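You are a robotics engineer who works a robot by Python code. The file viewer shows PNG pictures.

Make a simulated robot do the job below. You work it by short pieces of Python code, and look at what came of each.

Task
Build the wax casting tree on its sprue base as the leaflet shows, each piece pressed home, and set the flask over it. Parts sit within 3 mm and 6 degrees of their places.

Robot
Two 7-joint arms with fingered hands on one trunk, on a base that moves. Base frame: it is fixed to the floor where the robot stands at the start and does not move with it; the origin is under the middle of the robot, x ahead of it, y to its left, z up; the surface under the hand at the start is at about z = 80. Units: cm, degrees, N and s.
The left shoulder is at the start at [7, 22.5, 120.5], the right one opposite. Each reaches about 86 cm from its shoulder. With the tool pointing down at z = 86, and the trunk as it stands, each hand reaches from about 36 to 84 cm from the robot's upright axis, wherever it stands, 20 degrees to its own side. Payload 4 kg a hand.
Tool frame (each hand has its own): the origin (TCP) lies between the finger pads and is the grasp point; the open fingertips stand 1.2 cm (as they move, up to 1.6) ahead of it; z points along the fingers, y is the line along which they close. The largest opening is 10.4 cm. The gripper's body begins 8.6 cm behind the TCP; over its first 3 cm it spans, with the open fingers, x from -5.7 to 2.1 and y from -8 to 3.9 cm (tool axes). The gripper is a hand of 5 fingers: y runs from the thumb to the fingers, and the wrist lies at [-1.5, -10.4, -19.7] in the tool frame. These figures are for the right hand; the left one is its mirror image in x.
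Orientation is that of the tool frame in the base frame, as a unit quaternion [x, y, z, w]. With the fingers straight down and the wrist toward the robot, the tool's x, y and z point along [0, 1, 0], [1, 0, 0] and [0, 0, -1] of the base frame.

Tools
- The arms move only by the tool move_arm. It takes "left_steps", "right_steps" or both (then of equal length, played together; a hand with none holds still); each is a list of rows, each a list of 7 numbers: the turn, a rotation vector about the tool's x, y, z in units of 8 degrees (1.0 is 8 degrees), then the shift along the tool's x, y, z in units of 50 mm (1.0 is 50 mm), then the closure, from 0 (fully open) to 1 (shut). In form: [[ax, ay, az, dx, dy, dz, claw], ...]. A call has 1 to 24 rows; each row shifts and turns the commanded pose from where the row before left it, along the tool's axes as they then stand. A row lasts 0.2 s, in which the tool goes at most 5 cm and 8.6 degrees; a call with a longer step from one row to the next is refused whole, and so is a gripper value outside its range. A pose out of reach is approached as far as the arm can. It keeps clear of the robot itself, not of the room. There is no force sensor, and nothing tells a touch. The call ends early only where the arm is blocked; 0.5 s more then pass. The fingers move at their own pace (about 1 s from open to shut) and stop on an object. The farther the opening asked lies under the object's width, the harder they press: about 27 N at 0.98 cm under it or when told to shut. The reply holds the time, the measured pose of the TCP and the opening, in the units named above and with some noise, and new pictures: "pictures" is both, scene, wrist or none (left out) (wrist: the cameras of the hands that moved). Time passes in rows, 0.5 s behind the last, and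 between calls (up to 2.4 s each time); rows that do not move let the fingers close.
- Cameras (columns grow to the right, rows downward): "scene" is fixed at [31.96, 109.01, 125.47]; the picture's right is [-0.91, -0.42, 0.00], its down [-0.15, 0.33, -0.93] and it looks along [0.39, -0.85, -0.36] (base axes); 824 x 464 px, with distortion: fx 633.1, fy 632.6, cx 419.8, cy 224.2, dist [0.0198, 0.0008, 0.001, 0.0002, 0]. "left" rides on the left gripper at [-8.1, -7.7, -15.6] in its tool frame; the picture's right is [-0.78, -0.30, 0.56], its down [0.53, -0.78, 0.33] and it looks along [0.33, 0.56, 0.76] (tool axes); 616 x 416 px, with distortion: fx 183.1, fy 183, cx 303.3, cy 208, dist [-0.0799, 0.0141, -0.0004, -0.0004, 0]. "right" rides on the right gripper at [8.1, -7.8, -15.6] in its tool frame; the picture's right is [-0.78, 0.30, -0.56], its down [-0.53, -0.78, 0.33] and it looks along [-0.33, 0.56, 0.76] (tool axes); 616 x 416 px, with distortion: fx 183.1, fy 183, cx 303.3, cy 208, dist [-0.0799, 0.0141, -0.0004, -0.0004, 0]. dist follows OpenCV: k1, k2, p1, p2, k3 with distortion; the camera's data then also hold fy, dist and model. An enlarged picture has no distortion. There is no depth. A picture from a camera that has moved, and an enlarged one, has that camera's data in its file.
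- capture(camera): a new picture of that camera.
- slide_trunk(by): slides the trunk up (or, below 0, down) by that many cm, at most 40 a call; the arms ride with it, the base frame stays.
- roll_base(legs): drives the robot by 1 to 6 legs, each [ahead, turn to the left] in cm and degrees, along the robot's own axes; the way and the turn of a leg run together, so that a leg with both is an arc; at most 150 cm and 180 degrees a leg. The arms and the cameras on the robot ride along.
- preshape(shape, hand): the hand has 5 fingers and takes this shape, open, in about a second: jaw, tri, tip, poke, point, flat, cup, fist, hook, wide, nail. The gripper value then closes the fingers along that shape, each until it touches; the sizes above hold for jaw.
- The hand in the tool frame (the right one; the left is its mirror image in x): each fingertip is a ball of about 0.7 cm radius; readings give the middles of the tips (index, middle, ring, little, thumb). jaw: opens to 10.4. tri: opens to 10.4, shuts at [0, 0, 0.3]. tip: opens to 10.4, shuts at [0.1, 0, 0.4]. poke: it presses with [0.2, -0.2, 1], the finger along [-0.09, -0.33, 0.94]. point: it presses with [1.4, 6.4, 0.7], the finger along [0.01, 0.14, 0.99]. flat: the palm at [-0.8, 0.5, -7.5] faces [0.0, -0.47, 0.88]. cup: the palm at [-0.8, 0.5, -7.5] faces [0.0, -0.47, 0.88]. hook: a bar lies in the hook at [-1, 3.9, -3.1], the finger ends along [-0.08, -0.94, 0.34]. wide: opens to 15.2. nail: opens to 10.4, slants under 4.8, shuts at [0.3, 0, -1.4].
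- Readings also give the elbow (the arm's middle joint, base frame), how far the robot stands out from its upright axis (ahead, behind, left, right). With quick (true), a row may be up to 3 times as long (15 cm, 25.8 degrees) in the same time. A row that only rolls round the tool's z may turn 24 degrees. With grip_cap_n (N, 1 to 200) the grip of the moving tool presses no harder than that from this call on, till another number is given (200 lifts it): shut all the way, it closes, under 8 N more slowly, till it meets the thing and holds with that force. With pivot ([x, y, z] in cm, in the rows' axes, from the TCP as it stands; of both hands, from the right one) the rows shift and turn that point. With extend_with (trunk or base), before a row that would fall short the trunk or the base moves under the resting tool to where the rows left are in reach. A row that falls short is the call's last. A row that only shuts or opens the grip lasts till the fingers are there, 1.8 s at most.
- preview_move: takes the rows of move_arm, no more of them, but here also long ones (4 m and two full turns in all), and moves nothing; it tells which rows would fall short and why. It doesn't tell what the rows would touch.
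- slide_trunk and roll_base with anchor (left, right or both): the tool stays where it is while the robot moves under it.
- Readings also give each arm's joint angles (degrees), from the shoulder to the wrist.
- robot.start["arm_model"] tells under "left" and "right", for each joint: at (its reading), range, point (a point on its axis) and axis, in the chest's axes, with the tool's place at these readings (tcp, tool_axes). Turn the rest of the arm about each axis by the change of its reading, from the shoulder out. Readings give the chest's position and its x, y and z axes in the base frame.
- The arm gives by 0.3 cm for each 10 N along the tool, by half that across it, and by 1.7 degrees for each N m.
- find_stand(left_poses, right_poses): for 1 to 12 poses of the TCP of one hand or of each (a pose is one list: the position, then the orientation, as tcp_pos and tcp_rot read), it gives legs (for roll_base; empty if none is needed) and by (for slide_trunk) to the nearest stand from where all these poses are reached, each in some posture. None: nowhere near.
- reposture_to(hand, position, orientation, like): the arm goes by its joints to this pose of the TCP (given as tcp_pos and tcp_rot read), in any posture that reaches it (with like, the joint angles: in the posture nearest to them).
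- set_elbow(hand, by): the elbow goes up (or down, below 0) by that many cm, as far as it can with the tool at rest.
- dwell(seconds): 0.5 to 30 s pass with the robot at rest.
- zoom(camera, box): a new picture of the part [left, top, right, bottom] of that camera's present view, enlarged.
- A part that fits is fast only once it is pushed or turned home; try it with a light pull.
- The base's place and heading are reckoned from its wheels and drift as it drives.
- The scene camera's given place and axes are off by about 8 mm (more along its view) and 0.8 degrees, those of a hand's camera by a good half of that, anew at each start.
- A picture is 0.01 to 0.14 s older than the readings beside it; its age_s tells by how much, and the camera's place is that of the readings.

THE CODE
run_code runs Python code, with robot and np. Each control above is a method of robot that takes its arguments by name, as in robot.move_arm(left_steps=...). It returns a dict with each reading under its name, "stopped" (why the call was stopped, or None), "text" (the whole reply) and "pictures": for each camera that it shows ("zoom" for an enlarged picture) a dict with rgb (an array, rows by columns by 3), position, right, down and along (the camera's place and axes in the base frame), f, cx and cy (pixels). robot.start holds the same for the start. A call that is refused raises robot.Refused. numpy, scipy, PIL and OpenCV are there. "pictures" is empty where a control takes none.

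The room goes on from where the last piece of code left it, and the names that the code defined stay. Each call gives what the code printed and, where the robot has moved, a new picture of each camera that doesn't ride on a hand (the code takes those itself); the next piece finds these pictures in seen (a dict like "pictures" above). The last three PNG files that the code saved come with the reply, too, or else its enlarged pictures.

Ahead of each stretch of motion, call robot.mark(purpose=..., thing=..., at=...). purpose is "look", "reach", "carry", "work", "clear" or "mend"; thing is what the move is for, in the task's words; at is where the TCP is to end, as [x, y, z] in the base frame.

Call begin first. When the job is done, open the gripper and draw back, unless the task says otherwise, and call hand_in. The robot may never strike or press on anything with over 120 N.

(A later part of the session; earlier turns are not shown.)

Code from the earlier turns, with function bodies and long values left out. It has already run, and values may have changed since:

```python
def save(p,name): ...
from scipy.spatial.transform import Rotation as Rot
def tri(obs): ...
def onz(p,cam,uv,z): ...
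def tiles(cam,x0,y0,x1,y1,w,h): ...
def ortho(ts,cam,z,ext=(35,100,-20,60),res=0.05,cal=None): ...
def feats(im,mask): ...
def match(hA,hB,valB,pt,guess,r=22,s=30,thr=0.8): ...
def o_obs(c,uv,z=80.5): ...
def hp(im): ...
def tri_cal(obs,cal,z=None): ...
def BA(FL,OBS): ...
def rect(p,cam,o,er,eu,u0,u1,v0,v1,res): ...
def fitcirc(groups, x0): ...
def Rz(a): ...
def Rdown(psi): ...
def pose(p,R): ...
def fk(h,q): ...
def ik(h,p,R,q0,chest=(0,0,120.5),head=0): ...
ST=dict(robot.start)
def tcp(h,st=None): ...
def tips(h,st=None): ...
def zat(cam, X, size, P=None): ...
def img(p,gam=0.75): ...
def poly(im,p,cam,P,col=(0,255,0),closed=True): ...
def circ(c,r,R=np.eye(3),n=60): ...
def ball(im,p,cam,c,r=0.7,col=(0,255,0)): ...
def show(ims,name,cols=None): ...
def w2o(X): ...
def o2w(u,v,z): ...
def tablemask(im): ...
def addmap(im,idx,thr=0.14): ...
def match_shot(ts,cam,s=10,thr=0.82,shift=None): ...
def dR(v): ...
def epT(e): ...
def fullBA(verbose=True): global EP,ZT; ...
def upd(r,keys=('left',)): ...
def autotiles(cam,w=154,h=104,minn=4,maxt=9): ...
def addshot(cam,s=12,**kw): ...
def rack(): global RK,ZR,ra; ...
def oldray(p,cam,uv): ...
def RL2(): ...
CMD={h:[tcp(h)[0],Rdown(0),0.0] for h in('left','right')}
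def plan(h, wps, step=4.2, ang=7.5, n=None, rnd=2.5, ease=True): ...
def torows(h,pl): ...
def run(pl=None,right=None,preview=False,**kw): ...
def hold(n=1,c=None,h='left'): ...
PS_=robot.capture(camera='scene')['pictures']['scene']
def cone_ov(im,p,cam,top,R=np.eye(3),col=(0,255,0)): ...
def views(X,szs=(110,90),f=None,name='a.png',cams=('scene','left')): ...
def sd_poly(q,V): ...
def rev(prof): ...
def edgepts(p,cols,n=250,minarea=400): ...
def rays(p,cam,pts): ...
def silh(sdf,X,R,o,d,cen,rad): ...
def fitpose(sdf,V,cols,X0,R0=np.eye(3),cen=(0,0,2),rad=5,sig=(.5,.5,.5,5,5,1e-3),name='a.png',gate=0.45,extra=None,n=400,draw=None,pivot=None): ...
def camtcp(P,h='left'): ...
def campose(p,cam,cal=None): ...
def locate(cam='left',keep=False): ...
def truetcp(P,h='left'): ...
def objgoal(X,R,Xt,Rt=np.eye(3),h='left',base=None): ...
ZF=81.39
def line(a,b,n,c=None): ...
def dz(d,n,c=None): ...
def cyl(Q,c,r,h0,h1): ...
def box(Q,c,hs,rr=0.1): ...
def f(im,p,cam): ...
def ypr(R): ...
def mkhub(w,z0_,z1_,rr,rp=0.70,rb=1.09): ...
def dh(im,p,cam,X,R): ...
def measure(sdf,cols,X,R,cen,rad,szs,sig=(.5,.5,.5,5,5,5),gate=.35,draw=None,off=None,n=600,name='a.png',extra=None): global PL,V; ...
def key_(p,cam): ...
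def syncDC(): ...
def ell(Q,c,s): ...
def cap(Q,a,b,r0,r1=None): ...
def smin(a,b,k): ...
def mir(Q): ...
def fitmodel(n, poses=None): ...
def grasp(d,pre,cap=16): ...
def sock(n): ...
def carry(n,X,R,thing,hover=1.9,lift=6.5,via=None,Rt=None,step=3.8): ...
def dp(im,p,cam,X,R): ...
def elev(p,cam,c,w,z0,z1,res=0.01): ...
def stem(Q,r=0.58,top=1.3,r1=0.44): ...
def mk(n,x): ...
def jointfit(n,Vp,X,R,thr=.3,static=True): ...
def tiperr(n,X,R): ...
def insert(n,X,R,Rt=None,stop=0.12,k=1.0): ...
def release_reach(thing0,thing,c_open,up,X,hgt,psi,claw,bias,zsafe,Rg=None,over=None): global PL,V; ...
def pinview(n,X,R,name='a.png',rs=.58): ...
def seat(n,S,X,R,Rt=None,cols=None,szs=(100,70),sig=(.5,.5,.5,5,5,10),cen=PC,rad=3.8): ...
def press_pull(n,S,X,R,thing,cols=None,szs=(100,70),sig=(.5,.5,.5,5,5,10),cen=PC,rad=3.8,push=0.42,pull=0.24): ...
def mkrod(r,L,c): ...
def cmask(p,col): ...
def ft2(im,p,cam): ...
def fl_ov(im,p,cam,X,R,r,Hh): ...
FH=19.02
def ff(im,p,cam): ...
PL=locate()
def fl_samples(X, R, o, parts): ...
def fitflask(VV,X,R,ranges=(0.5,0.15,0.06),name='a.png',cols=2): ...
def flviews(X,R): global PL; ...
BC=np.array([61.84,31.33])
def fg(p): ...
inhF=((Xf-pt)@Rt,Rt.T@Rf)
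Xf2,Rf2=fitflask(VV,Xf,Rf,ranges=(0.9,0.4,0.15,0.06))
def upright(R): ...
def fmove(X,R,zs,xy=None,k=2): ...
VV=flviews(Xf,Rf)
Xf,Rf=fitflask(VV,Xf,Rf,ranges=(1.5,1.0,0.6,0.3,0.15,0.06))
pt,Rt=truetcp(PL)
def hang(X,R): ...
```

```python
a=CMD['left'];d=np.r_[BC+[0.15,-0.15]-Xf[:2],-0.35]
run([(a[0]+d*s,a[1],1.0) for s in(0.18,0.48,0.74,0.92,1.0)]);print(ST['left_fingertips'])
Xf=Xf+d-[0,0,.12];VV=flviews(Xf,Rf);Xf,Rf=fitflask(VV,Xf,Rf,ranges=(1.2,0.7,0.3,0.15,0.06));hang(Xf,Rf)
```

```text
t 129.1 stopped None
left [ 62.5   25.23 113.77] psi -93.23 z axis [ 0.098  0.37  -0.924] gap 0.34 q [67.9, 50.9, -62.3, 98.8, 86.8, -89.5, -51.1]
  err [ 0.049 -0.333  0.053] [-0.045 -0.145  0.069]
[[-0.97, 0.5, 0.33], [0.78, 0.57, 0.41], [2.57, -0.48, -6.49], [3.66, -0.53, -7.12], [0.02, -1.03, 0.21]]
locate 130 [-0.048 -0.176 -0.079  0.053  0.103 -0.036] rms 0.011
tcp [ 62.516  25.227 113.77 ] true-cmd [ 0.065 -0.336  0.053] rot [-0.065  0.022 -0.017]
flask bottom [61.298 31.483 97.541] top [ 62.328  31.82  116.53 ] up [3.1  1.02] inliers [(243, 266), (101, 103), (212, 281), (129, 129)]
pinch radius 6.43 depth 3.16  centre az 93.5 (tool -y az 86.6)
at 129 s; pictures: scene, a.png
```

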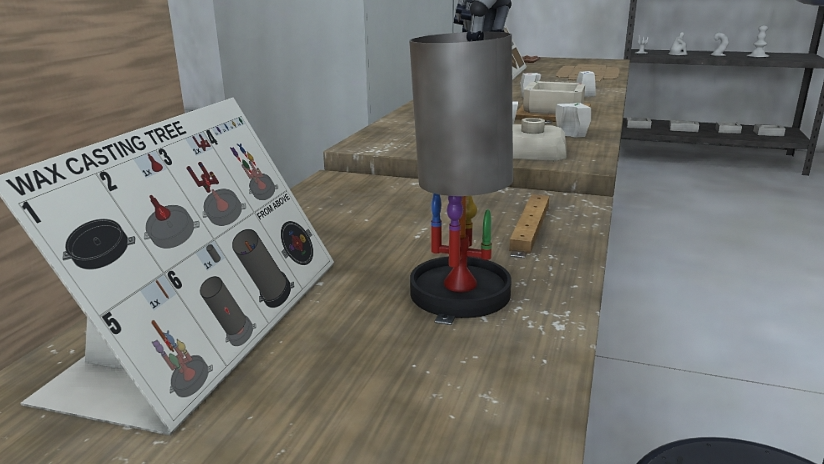

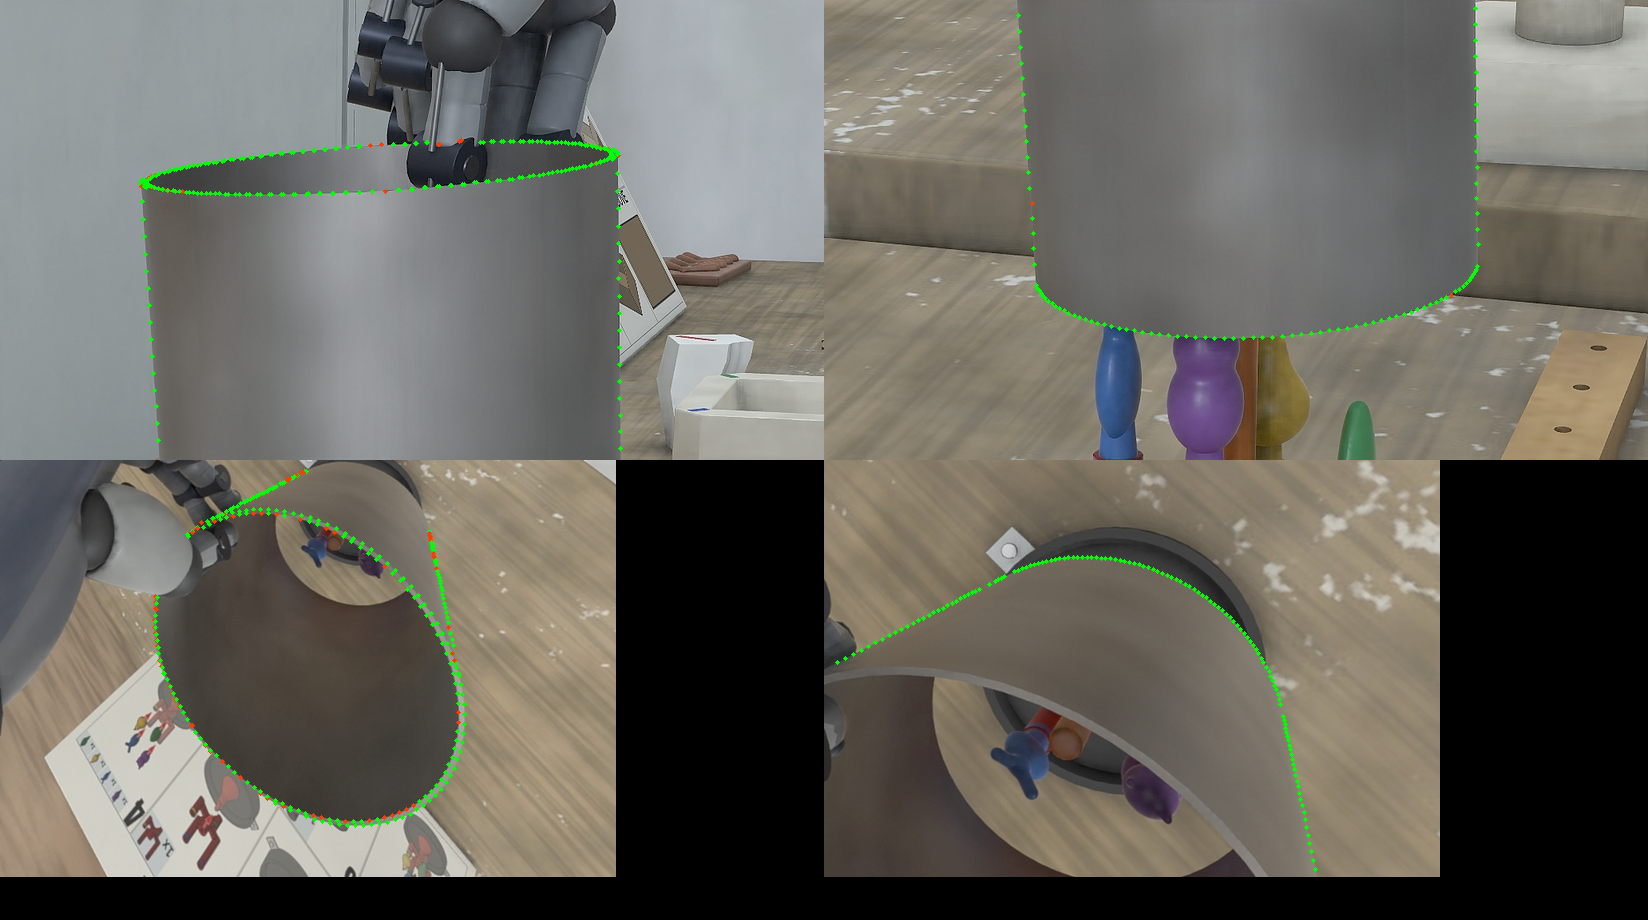

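```python
a=CMD['left'];d=np.array([0.15,-0.03,-13.9]);ss=[0.05,0.15,0.29,0.45,0.61,0.76,0.88,0.96,1.0]
run([(a[0]+d*s,a[1],1.0) for s in ss]);print(ST['left_fingertips'])
def flfind(z,Xs=None):
    VV=flviews(np.r_[BC,z],np.eye(3));best=None
    import io,contextlib
    for dx,lean in((0,0),(-.8,0),(.8,0),(-.5,3),(.5,-3)):
        buf=io.StringIO()
        with contextlib.redirect_stdout(buf): X,R=fitflask(VV,np.r_[BC+[dx,0],z],dR([-1,lean,0]),ranges=(1.2,0.7,0.3,0.15,0.06),name=None)
        sc=sum(a for a,b in eval(buf.getvalue().split('inliers')[1]))
        if best is None or sc>best[0]: best=(sc,X,R)
    X,R=fitflask(VV,best[1],best[2],ranges=(0.1,0.06));hang(X,R);return X,R
Xf,Rf=flfind(83.4)
```

```text
t 131.4 stopped None
left [62.65 25.2  99.73] psi -93.26 z axis [ 0.096  0.37  -0.924] gap 0.33 q [55.5, 48.2, -67.8, 91.8, 77.9, -74.6, -57.2]
  err [ 0.049 -0.333 -0.087] [-0.041 -0.032  0.09 ]
[[-0.85, 0.48, 0.35], [0.81, 0.56, 0.4], [2.57, -0.48, -6.49], [3.66, -0.53, -7.12], [0.08, -1.07, 0.18]]
locate 138 [-0.043 -0.1   -0.053  0.066 -0.058  0.035] rms 0.01
tcp [62.636 25.174 99.844] true-cmd [ 0.035 -0.359  0.028] rot [-0.062  0.034 -0.014]
flask bottom [61.727 31.275 83.434] top [ 62.816  31.744 102.417] up [3.28 1.41] inliers [(210, 263), (106, 107), (217, 281), (121, 125)]
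pinch radius 6.38 depth 3.04  centre az 90.2 (tool -y az 86.6)
at 131 s; pictures: scene, a.png
```

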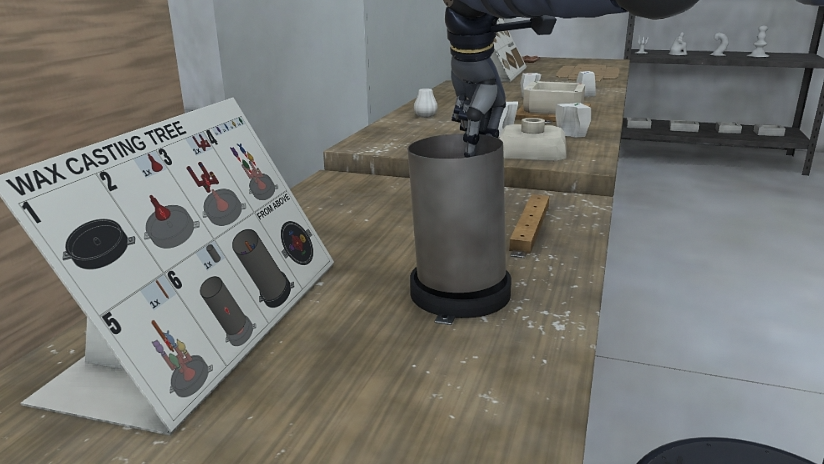

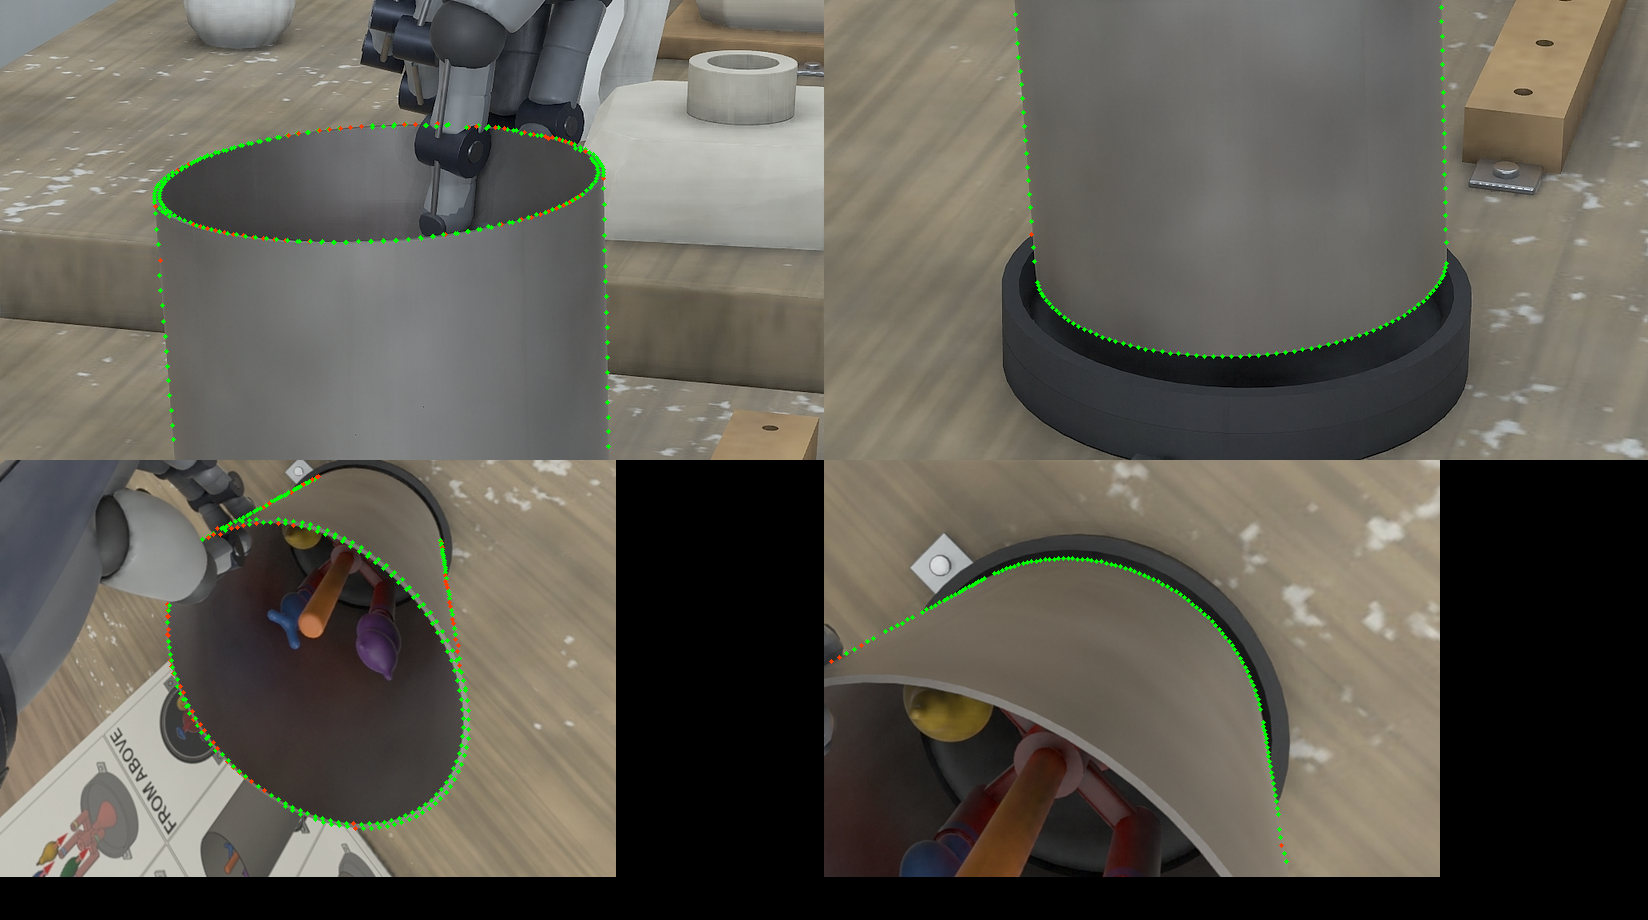

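```python
a=CMD['left'];run([(a[0]+d,a[1],1.0) for d in np.array([[0.08,0.04,-0.45],[0.1,0.05,-0.9],[0.05,0.03,-1.25],[-0.1,-0.03,-1.45]])]);print(ST['left_fingertips'])
def flviews(X,R):
    global PL
    PL=locate();pt,Rt=truetcp(PL);print('tcp',pt,'true-cmd',pt-CMD['left'][0],'rot',np.degrees(Rot.from_matrix(Rt@CMD['left'][1].T).as_rotvec()))
    b=('bot','side') if X[2]>82.7 else('side',)
    return [(zat('scene',X+R@[0,0,FH-1.5],175,PS_),'scene',('top','in','side')),(zat('scene',X+R@[0,0,2],175,PS_),'scene',b),(zat('left',X+R@[0,0,FH],280,PL),'left',('top','in','side')),(zat('left',X+R@[-3,-1,0],130,PL),'left',b)]
Xf,Rf=flfind(82.0)
```

```text
t 132.7 stopped None
left [62.64 25.2  98.46] psi -93.26 z axis [ 0.096  0.37  -0.924] gap 0.38 q [54.3, 47.7, -68.1, 90.6, 77.1, -73.1, -57.9]
  err [ 0.139 -0.303  0.093] [-0.041 -0.032  0.09 ]
[[-0.85, 0.48, 0.35], [0.56, 0.61, 0.28], [2.57, -0.48, -6.49], [3.66, -0.53, -7.12], [-0.06, -1.01, 0.21]]
locate 139 [-0.014 -0.129 -0.005  0.033 -0.013 -0.013] rms 0.011
tcp [62.631 25.181 98.421] true-cmd [ 0.13  -0.322  0.055] rot [-0.083  0.016  0.002]
flask bottom [61.628 31.248 81.995] top [ 62.726  31.789 100.975] up [3.31 1.63] inliers [(205, 259), (40, 41), (215, 281), (53, 57)]
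pinch radius 6.40 depth 3.04  centre az 91.0 (tool -y az 86.6)
at 133 s; pictures: scene, a.png
```

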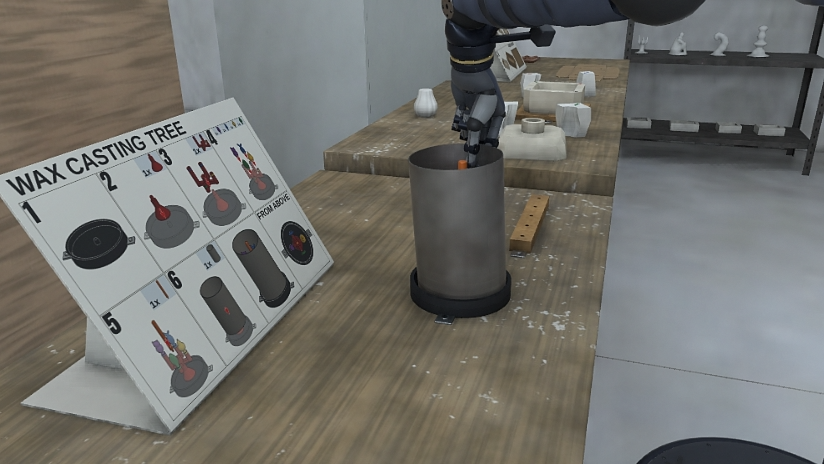

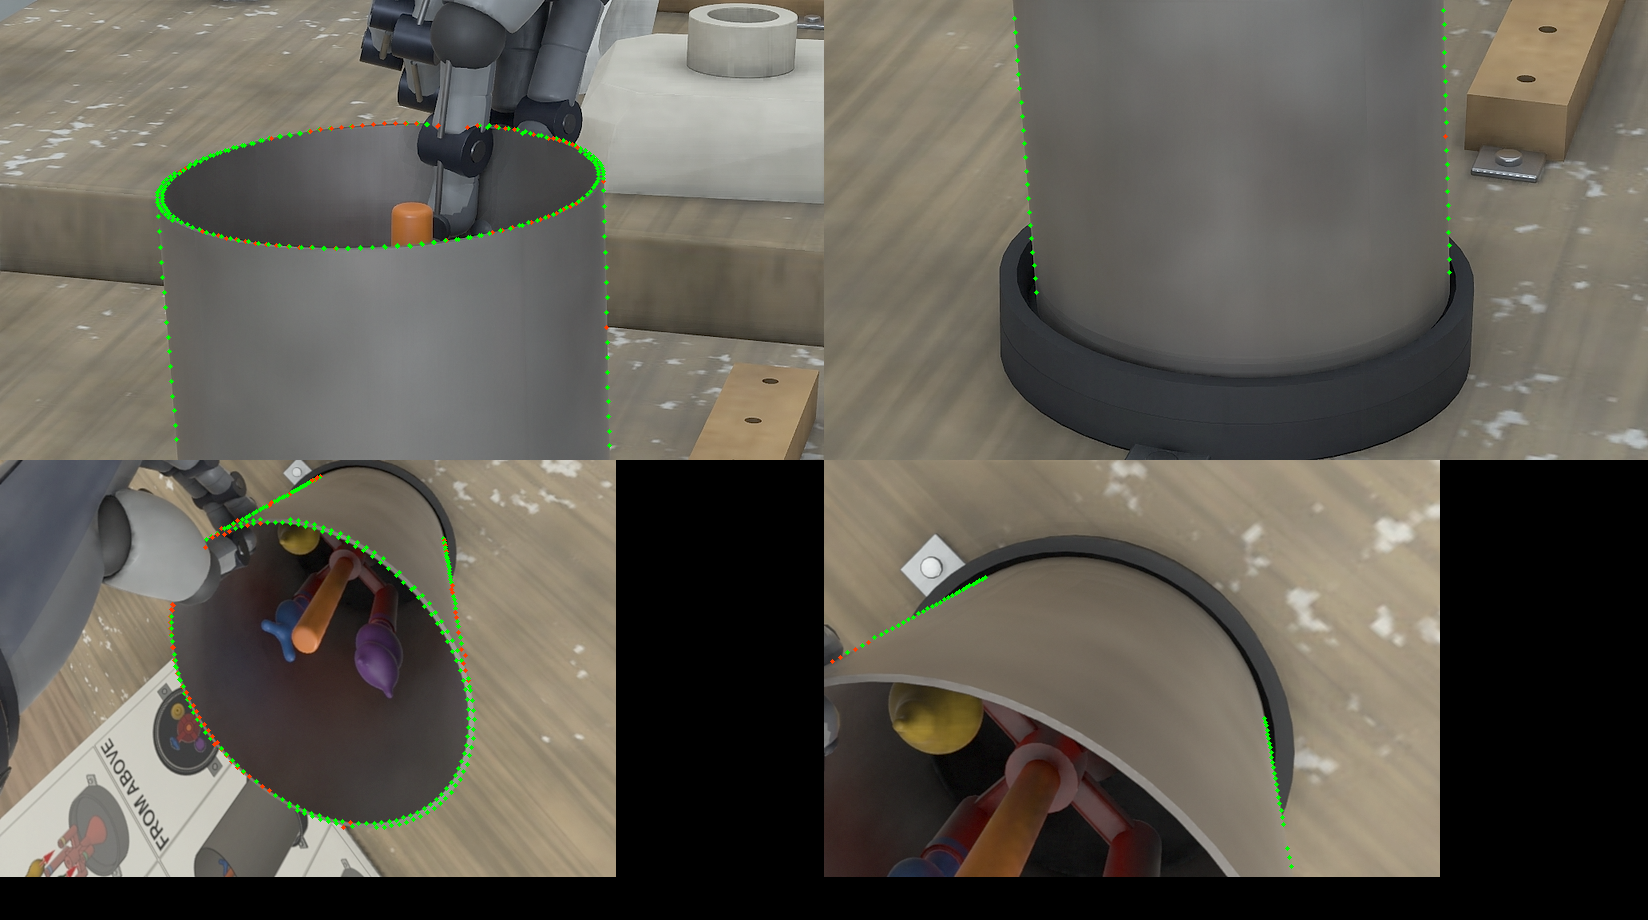

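```python
Ru=upright(Rf);g1=objgoal(Xf,Rf,np.r_[BC,81.75],Ru);g2=objgoal(Xf,Rf,np.r_[BC,ZF+0.03],Ru)
run(line(CMD['left'],g1,4)+line(g1,g2,2));print(ST['left_fingertips'])
Xf,Rf=flfind(81.45)
```

```text
t 134.0 stopped None
left [61.87 24.86 97.68] psi -91.98 z axis [ 0.149  0.397 -0.905] gap 0.37 q [52.9, 49.0, -69.2, 95.3, 71.9, -70.7, -54.0]
  err [ 0.099 -0.261  0.035] [ 0.078 -0.041 -0.009]
[[-0.65, 0.49, 0.44], [0.56, 0.61, 0.28], [2.57, -0.48, -6.49], [3.66, -0.53, -7.12], [-0.06, -1.01, 0.21]]
locate 141 [-0.031 -0.072 -0.113  0.114 -0.021 -0.02 ] rms 0.011
tcp [61.807 24.833 97.807] true-cmd [ 0.035 -0.288  0.162] rot [ 0.131  0.073 -0.048]
flask bottom [61.767 31.327 81.495] top [ 61.434  31.37  100.512] up [-1.    0.13] inliers [(220, 263), (39, 40), (216, 273), (58, 59)]
pinch radius 6.41 depth 3.03  centre az 93.3 (tool -y az 87.9)
at 134 s; pictures: scene, a.png
```

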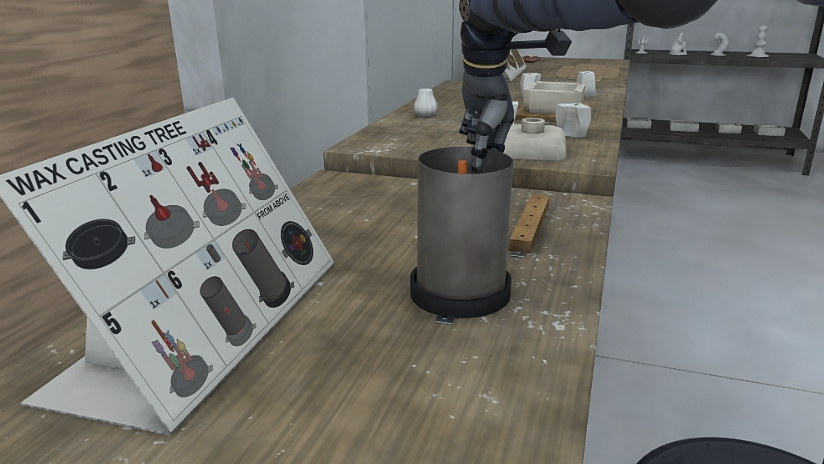

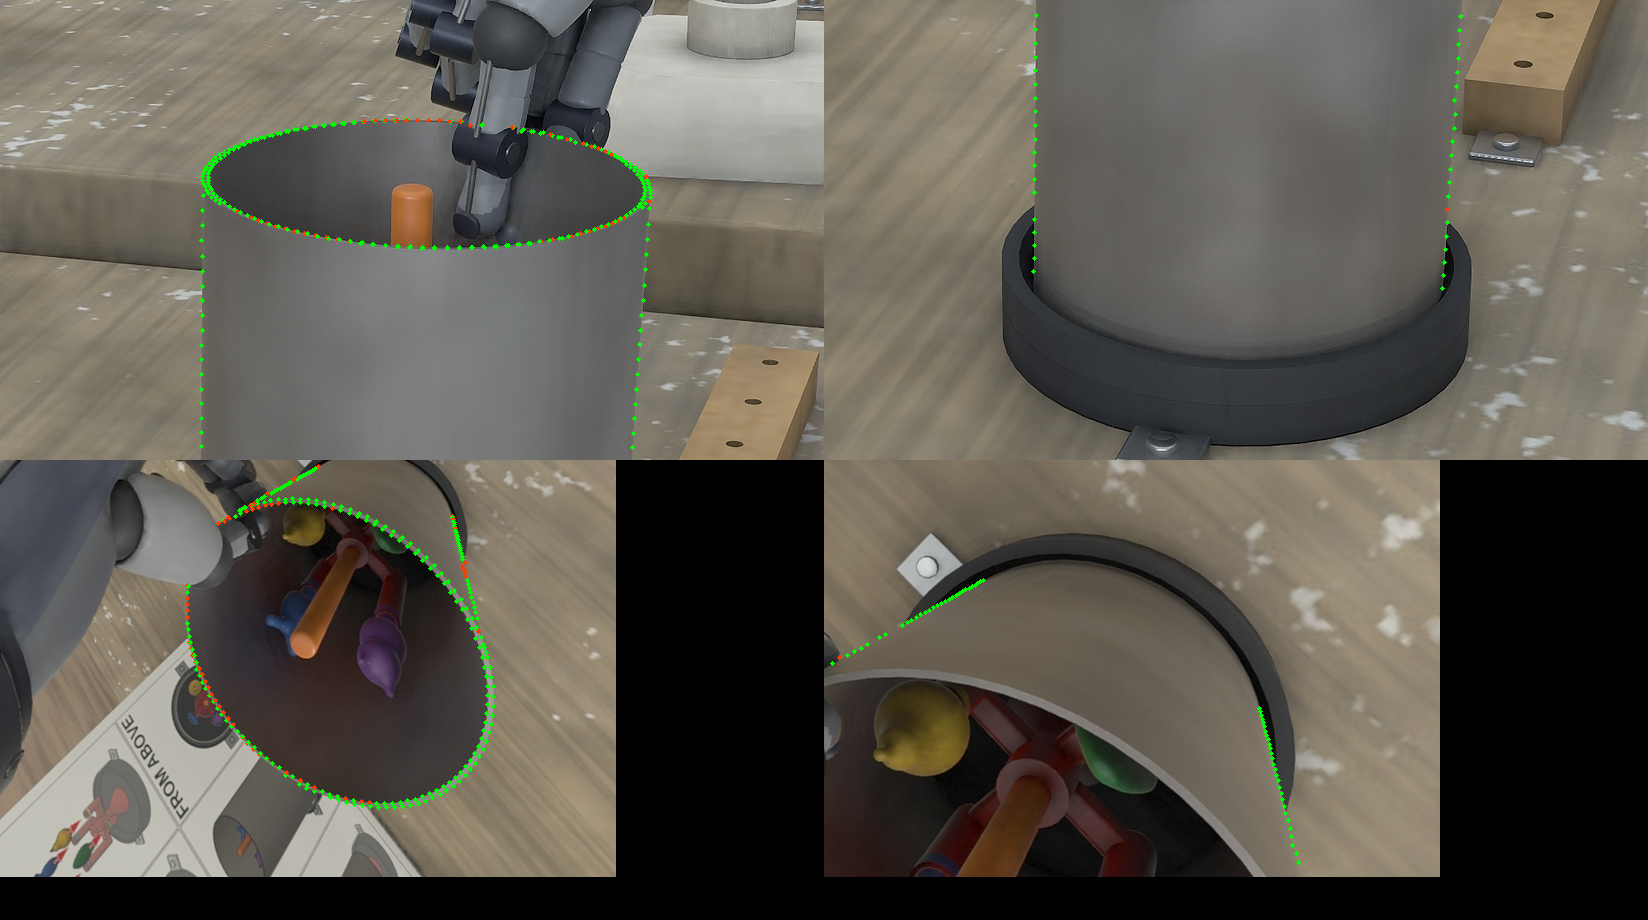

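```python
robot.mark(purpose='work',thing='flask',at=(CMD['left'][0]-[0,0,.15]).tolist())
a=CMD['left'];run([(a[0]+d,a[1],1.0) for d in np.array([[0.1,0,-0.15],[0.18,0,-0.4],[0.2,0,-0.62]])]);print(ST['left_fingertips'])
Xf,Rf=flfind(81.4)
```

```text
t 134.9 stopped None
left [62.1  24.72 97.53] psi -91.86 z axis [ 0.149  0.398 -0.905] gap 0.48 q [52.8, 48.3, -69.2, 94.2, 71.7, -70.5, -54.4]
  err [ 0.129 -0.401  0.505] [ 0.07  -0.064  0.103]
[[-0.82, 0.35, 0.27], [0.53, 0.57, 0.2], [2.57, -0.48, -6.49], [3.66, -0.53, -7.12], [0.01, -1.04, 0.24]]
locate 137 [ 0.009 -0.179  0.021  0.063 -0.049  0.001] rms 0.011
tcp [62.071 24.711 97.547] true-cmd [ 0.1   -0.41   0.522] rot [ 0.152  0.045 -0.018]
flask bottom [61.761 31.352 81.38 ] top [ 61.781  31.31  100.4  ] up [ 0.06 -0.13] inliers [(213, 262), (39, 41), (219, 271), (55, 57)]
pinch radius 6.48 depth 3.14  centre az 93.0 (tool -y az 88.0)
at 135 s; pictures: scene, a.png
```

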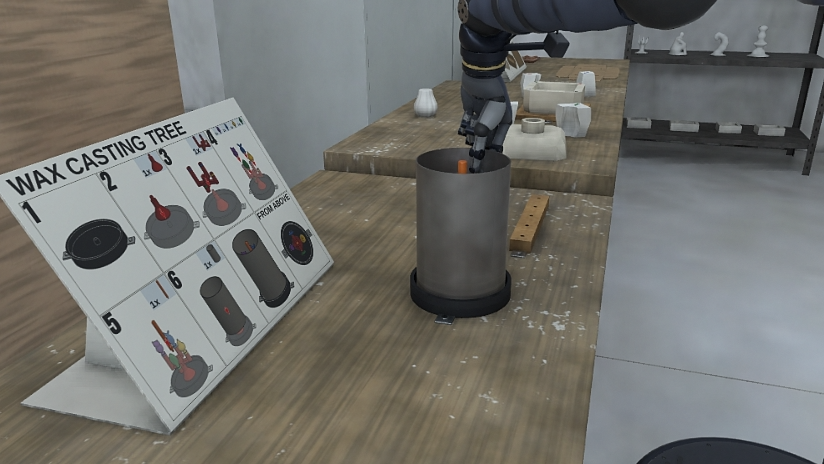

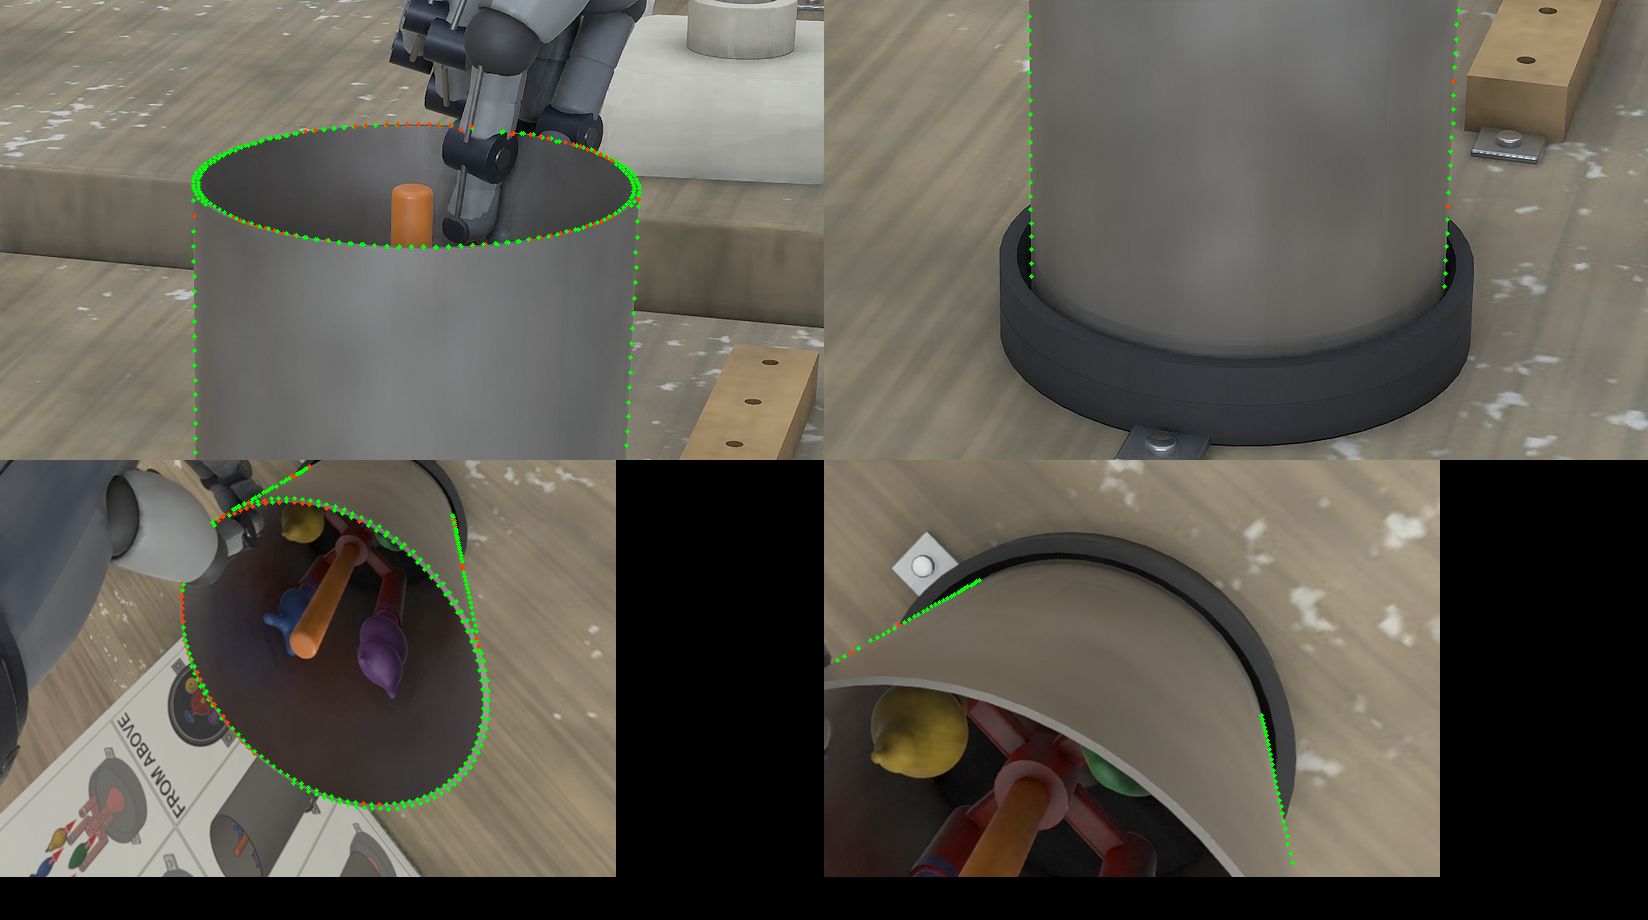

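```python
zpress=CMD['left'][0].copy()
run(dz(0.72,3));print(ST['left_fingertips'])
Xf,Rf=flfind(81.45)
```

```text
t 136.1 stopped None
left [61.97 25.01 97.84] psi -92.06 z axis [ 0.143  0.398 -0.906] gap 0.41 q [53.0, 48.8, -69.0, 94.9, 72.1, -71.0, -54.2]
  err [-0.001 -0.111  0.095] [0.089 0.295 0.061]
[[-0.81, 0.52, 0.32], [0.71, 0.55, 0.32], [2.57, -0.48, -6.49], [3.66, -0.53, -7.12], [-0.07, -1.04, 0.17]]
locate 133 [ 0.099 -0.243 -0.051  0.003 -0.008  0.006] rms 0.009
tcp [61.941 24.922 97.882] true-cmd [-0.031 -0.199  0.137] rot [ 0.12   0.225 -0.001]
flask bottom [61.767 31.358 81.544] top [ 61.309  31.472 100.558] up [-1.38  0.34] inliers [(216, 264), (38, 41), (219, 284), (57, 58)]
pinch radius 6.43 depth 3.03  centre az 95.4 (tool -y az 87.9)
at 136 s; pictures: scene, a.png
```

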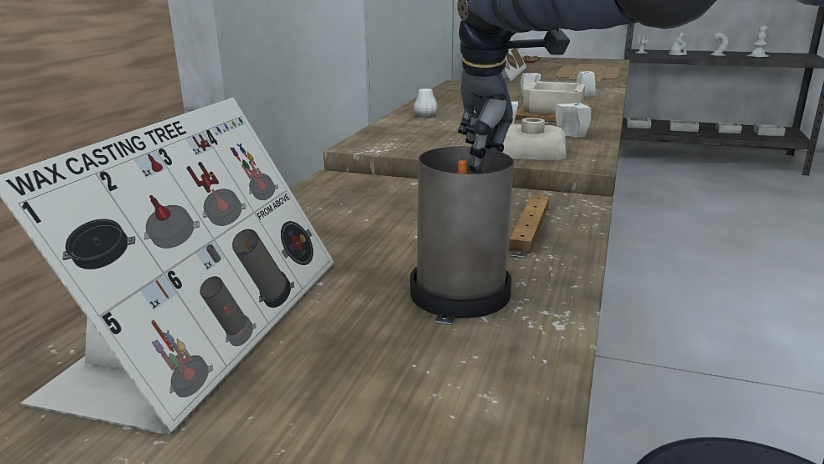

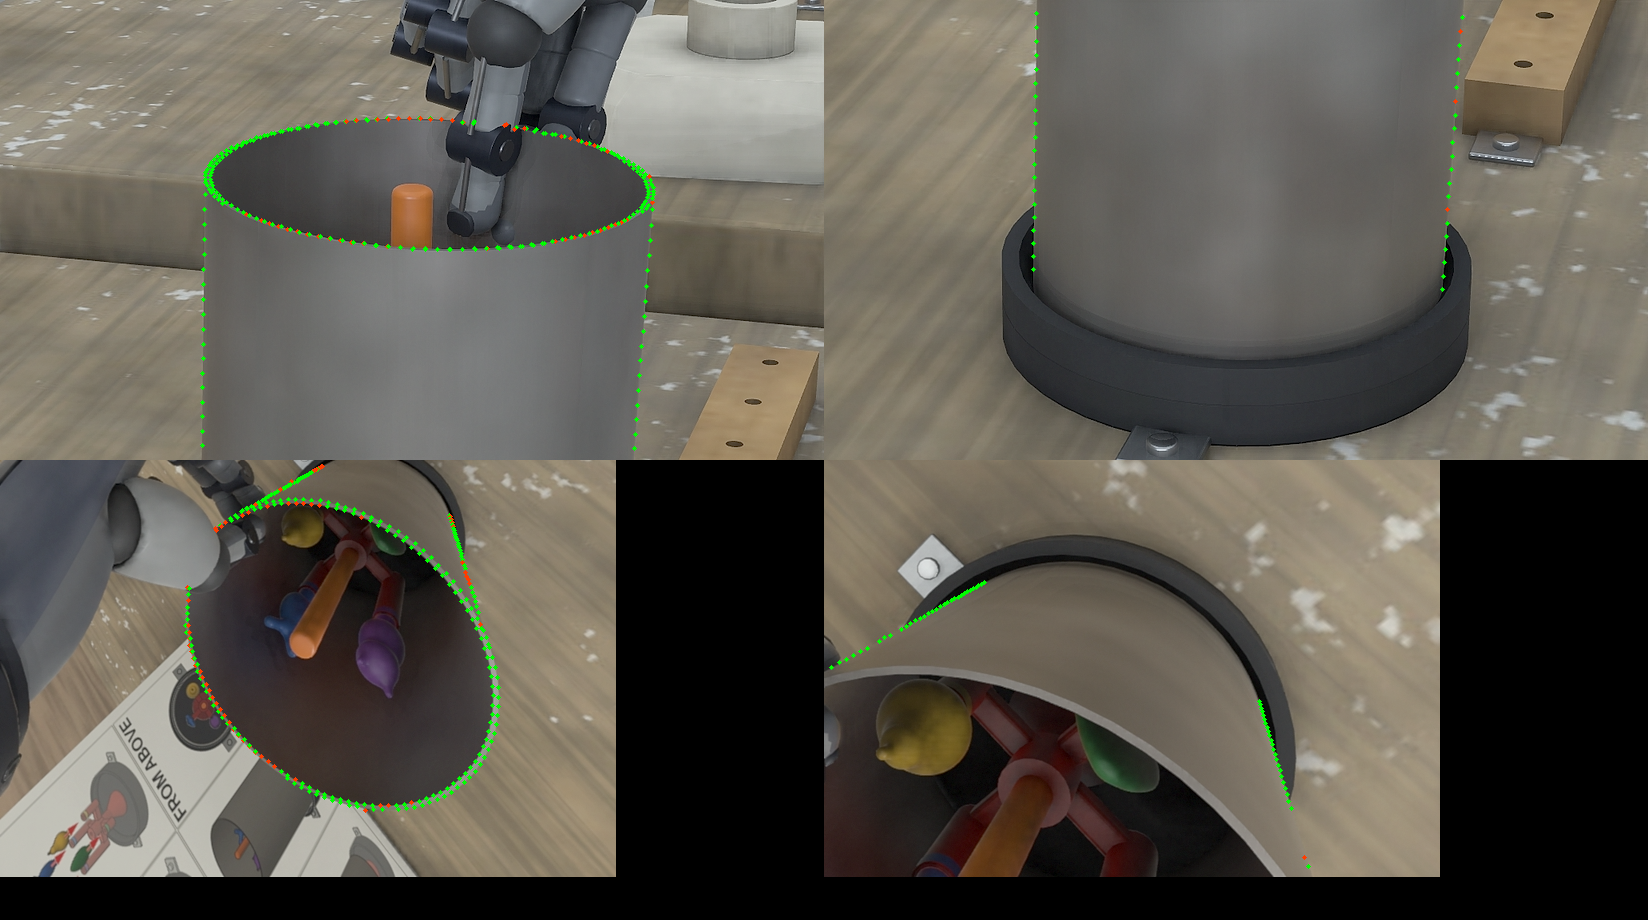

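```python
a=CMD['left'];run([(a[0]+d,a[1],1.0) for d in np.array([[0.0,0.0,-0.3],[-0.03,0.06,-0.7],[-0.05,0.14,-1.12]])],grip_cap_n=23);print(ST['left_fingertips'])
Xf,Rf=flfind(81.4)
```

```text
t 137.0 stopped None
left [62.24 24.77 97.58] psi -91.69 z axis [ 0.152  0.398 -0.905] gap 0.45 q [53.4, 48.6, -70.0, 94.2, 72.0, -69.6, -54.4]
  err [ 0.319 -0.491  0.955] [ 0.055 -0.311  0.167]
[[-0.88, 0.47, 0.28], [0.98, 0.29, 0.18], [2.57, -0.48, -6.49], [3.66, -0.53, -7.12], [0.03, -0.94, 0.18]]
locate 139 [ 0.062 -0.083 -0.018  0.033 -0.02   0.009] rms 0.011
tcp [62.233 24.659 97.58 ] true-cmd [ 0.312 -0.602  0.955] rot [-0.011 -0.364  0.033]
flask bottom [61.753 31.367 81.465] top [ 61.574  31.165 100.483] up [-0.54 -0.61] inliers [(216, 261), (39, 41), (222, 265), (58, 59)]
pinch radius 6.44 depth 3.14  centre az 96.1 (tool -y az 88.2)
at 137 s; pictures: scene, a.png
```

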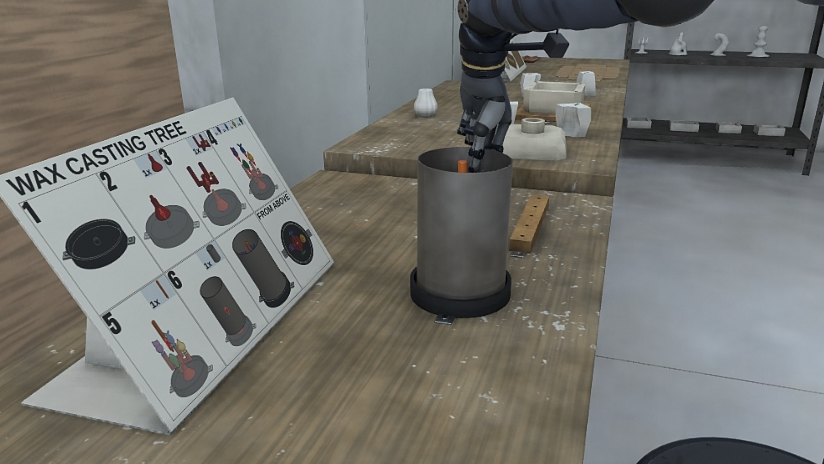

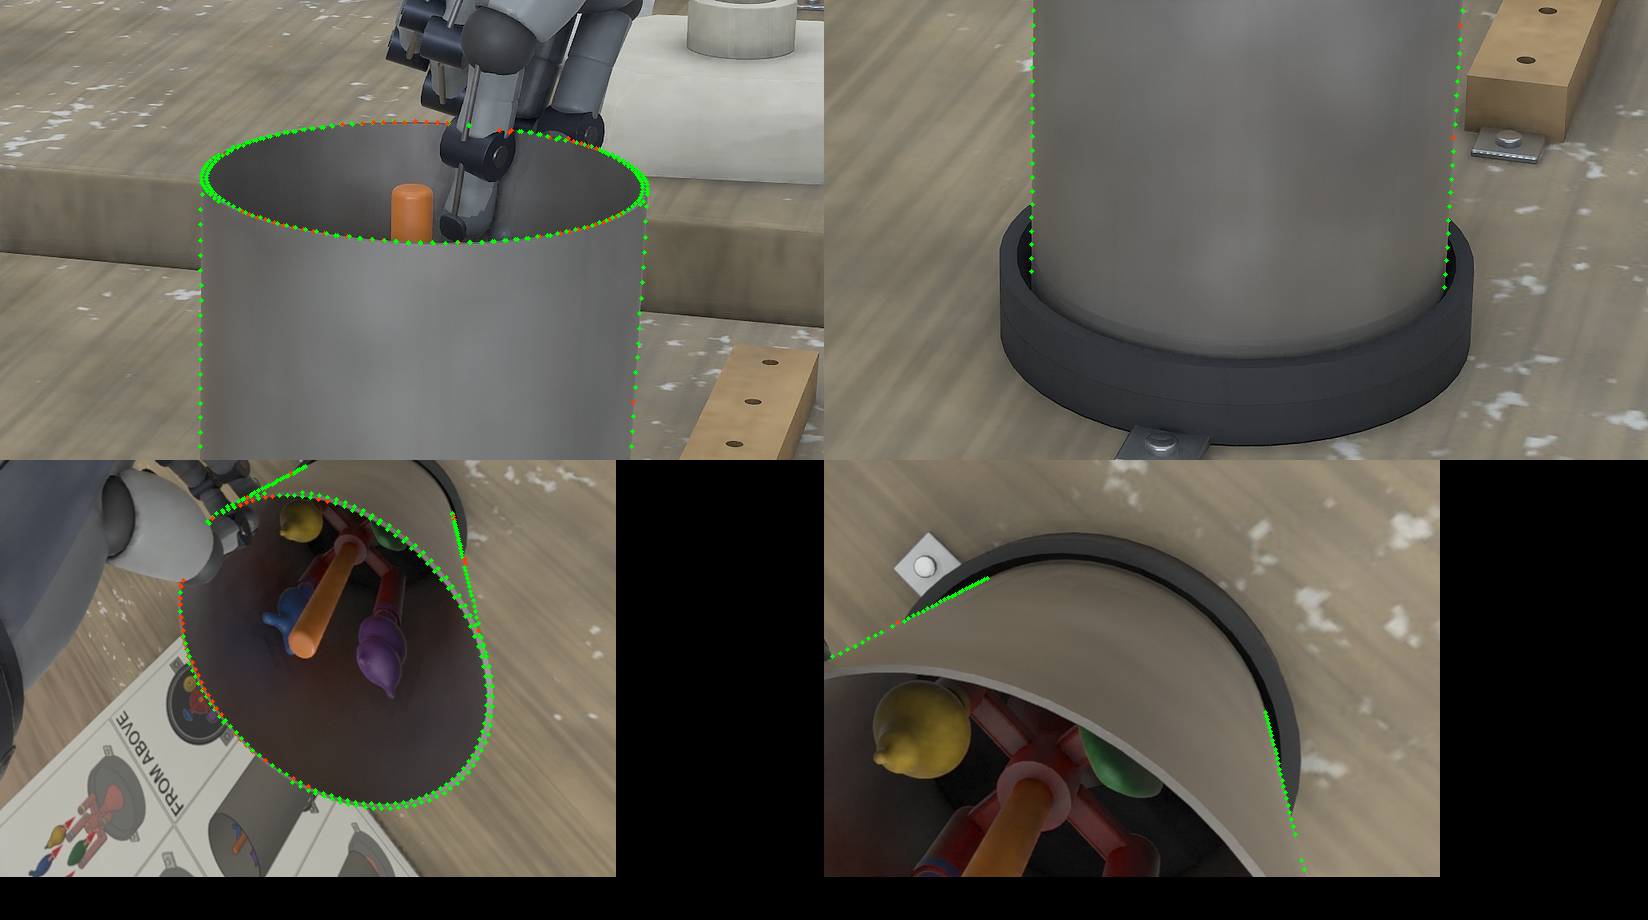

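```python
a=CMD['left'];p0=a[0]+[0.0,-0.1,0.8];R0_=a[1].copy()
robot.mark(purpose='clear',thing='flask',at=[54,18,110])
run([(a[0]+[0,-0.05,0.45],R0_,1.0),(p0,R0_,1.0),(p0,R0_,0.74),(p0,R0_,0.74),(p0,R0_,0.74)]);print(ST['left_fingertips'])
if ST['left_finger_gap']>1.6:
    pl=plan('left',[(p0+[0,0,7.5],None,0.74),([54,18,110],Rdown(-75)@dR([12,0,0]),0.0)],step=3.6,rnd=1.6)
    txt=robot.preview_move(left_steps=torows('left',pl))['text'];print(txt)
    if txt.startswith('every row'): run(pl,grip_cap_n=200)
PL=locate()
X0=np.r_[BC,81.38]
VV=[(zat('scene',X0+[0,0,FH-1.5],175,PS_),'scene',('top','in','side')),(zat('scene',X0+[0,0,2],175,PS_),'scene',('side',)),(zat('left',X0+[0,0,FH-2],200,PL),'left',('top','in','side')),(zat('left',X0+[-2,-4,1],130,PL),'left',('side',))]
Xf,Rf=fitflask(VV,X0,np.eye(3),ranges=(0.4,0.15,0.06));print('off centre',Xf-X0)
```

```text
t 140.0 stopped None
left [61.97 24.81 97.56] psi -92.0 z axis [ 0.148  0.4   -0.905] gap 2.77 q [53.3, 48.9, -70.0, 94.6, 72.1, -69.9, -54.3]
  err [ 0.049 -0.351  0.135] [0.217 0.06  0.019]
[[-0.91, 2.04, 0.39], [0.86, 2.03, 0.43], [2.51, -0.72, -5.52], [3.59, -0.97, -6.17], [-0.02, -2.05, 0.31]]
every row is in reach
left fingertips at the last pose, as now bent (base frame): [[53.7, 15.7, 109.3], [55.5, 16.1, 109.3], [56.6, 18.0, 115.6], [57.7, 18.3, 116.4], [53.5, 19.8, 110.3]]
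t 141.8 stopped None
left [ 54.17  17.8  110.03] psi -74.95 z axis [-0.049  0.202 -0.978] gap 9.76 q [57.1, 55.8, -61.6, 118.2, 82.1, -74.7, -18.7]
  err [ 0.17 -0.2   0.03] [ 0.081 -0.295 -0.01 ]
locate 133 [ 0.057 -0.177 -0.136  0.019  0.042  0.069] rms 0.01
flask bottom [61.787 31.25  81.369] top [ 61.805  31.215 100.389] up [ 0.05 -0.11] inliers [(232, 273), (39, 41), (119, 273), (20, 38)]
off centre [-0.053 -0.08  -0.011]
at 142 s; pictures: scene, a.png
```

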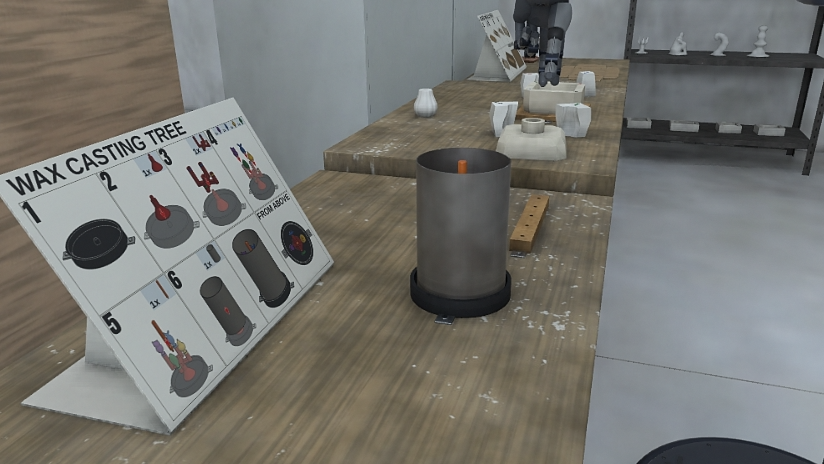

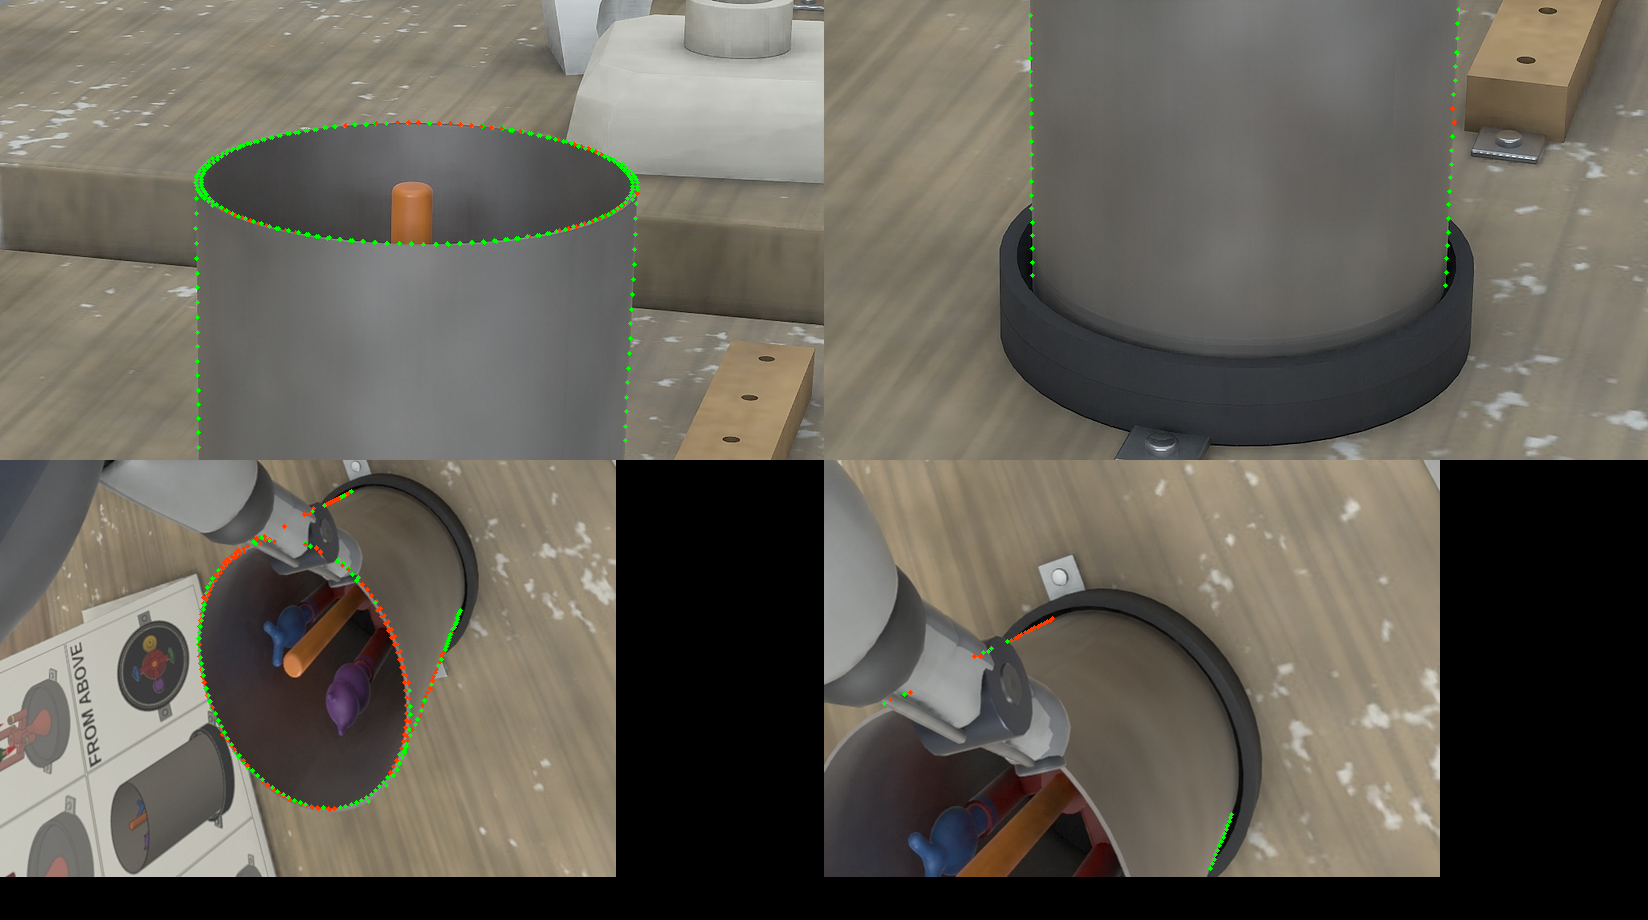

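```python
from PIL import Image
r = robot.capture(camera="scene")
print(r["text"][:1500])
Image.fromarray(np.asarray(r["pictures"]["scene"]["rgb"]).astype(np.uint8)).save("final_scene.png")
r2 = robot.capture(camera="left")
Image.fromarray(np.asarray(r2["pictures"]["left"]["rgb"]).astype(np.uint8)).save("final_left.png")
```

```text
taken
at 142 s; pictures: final_scene.png, final_left.png
```

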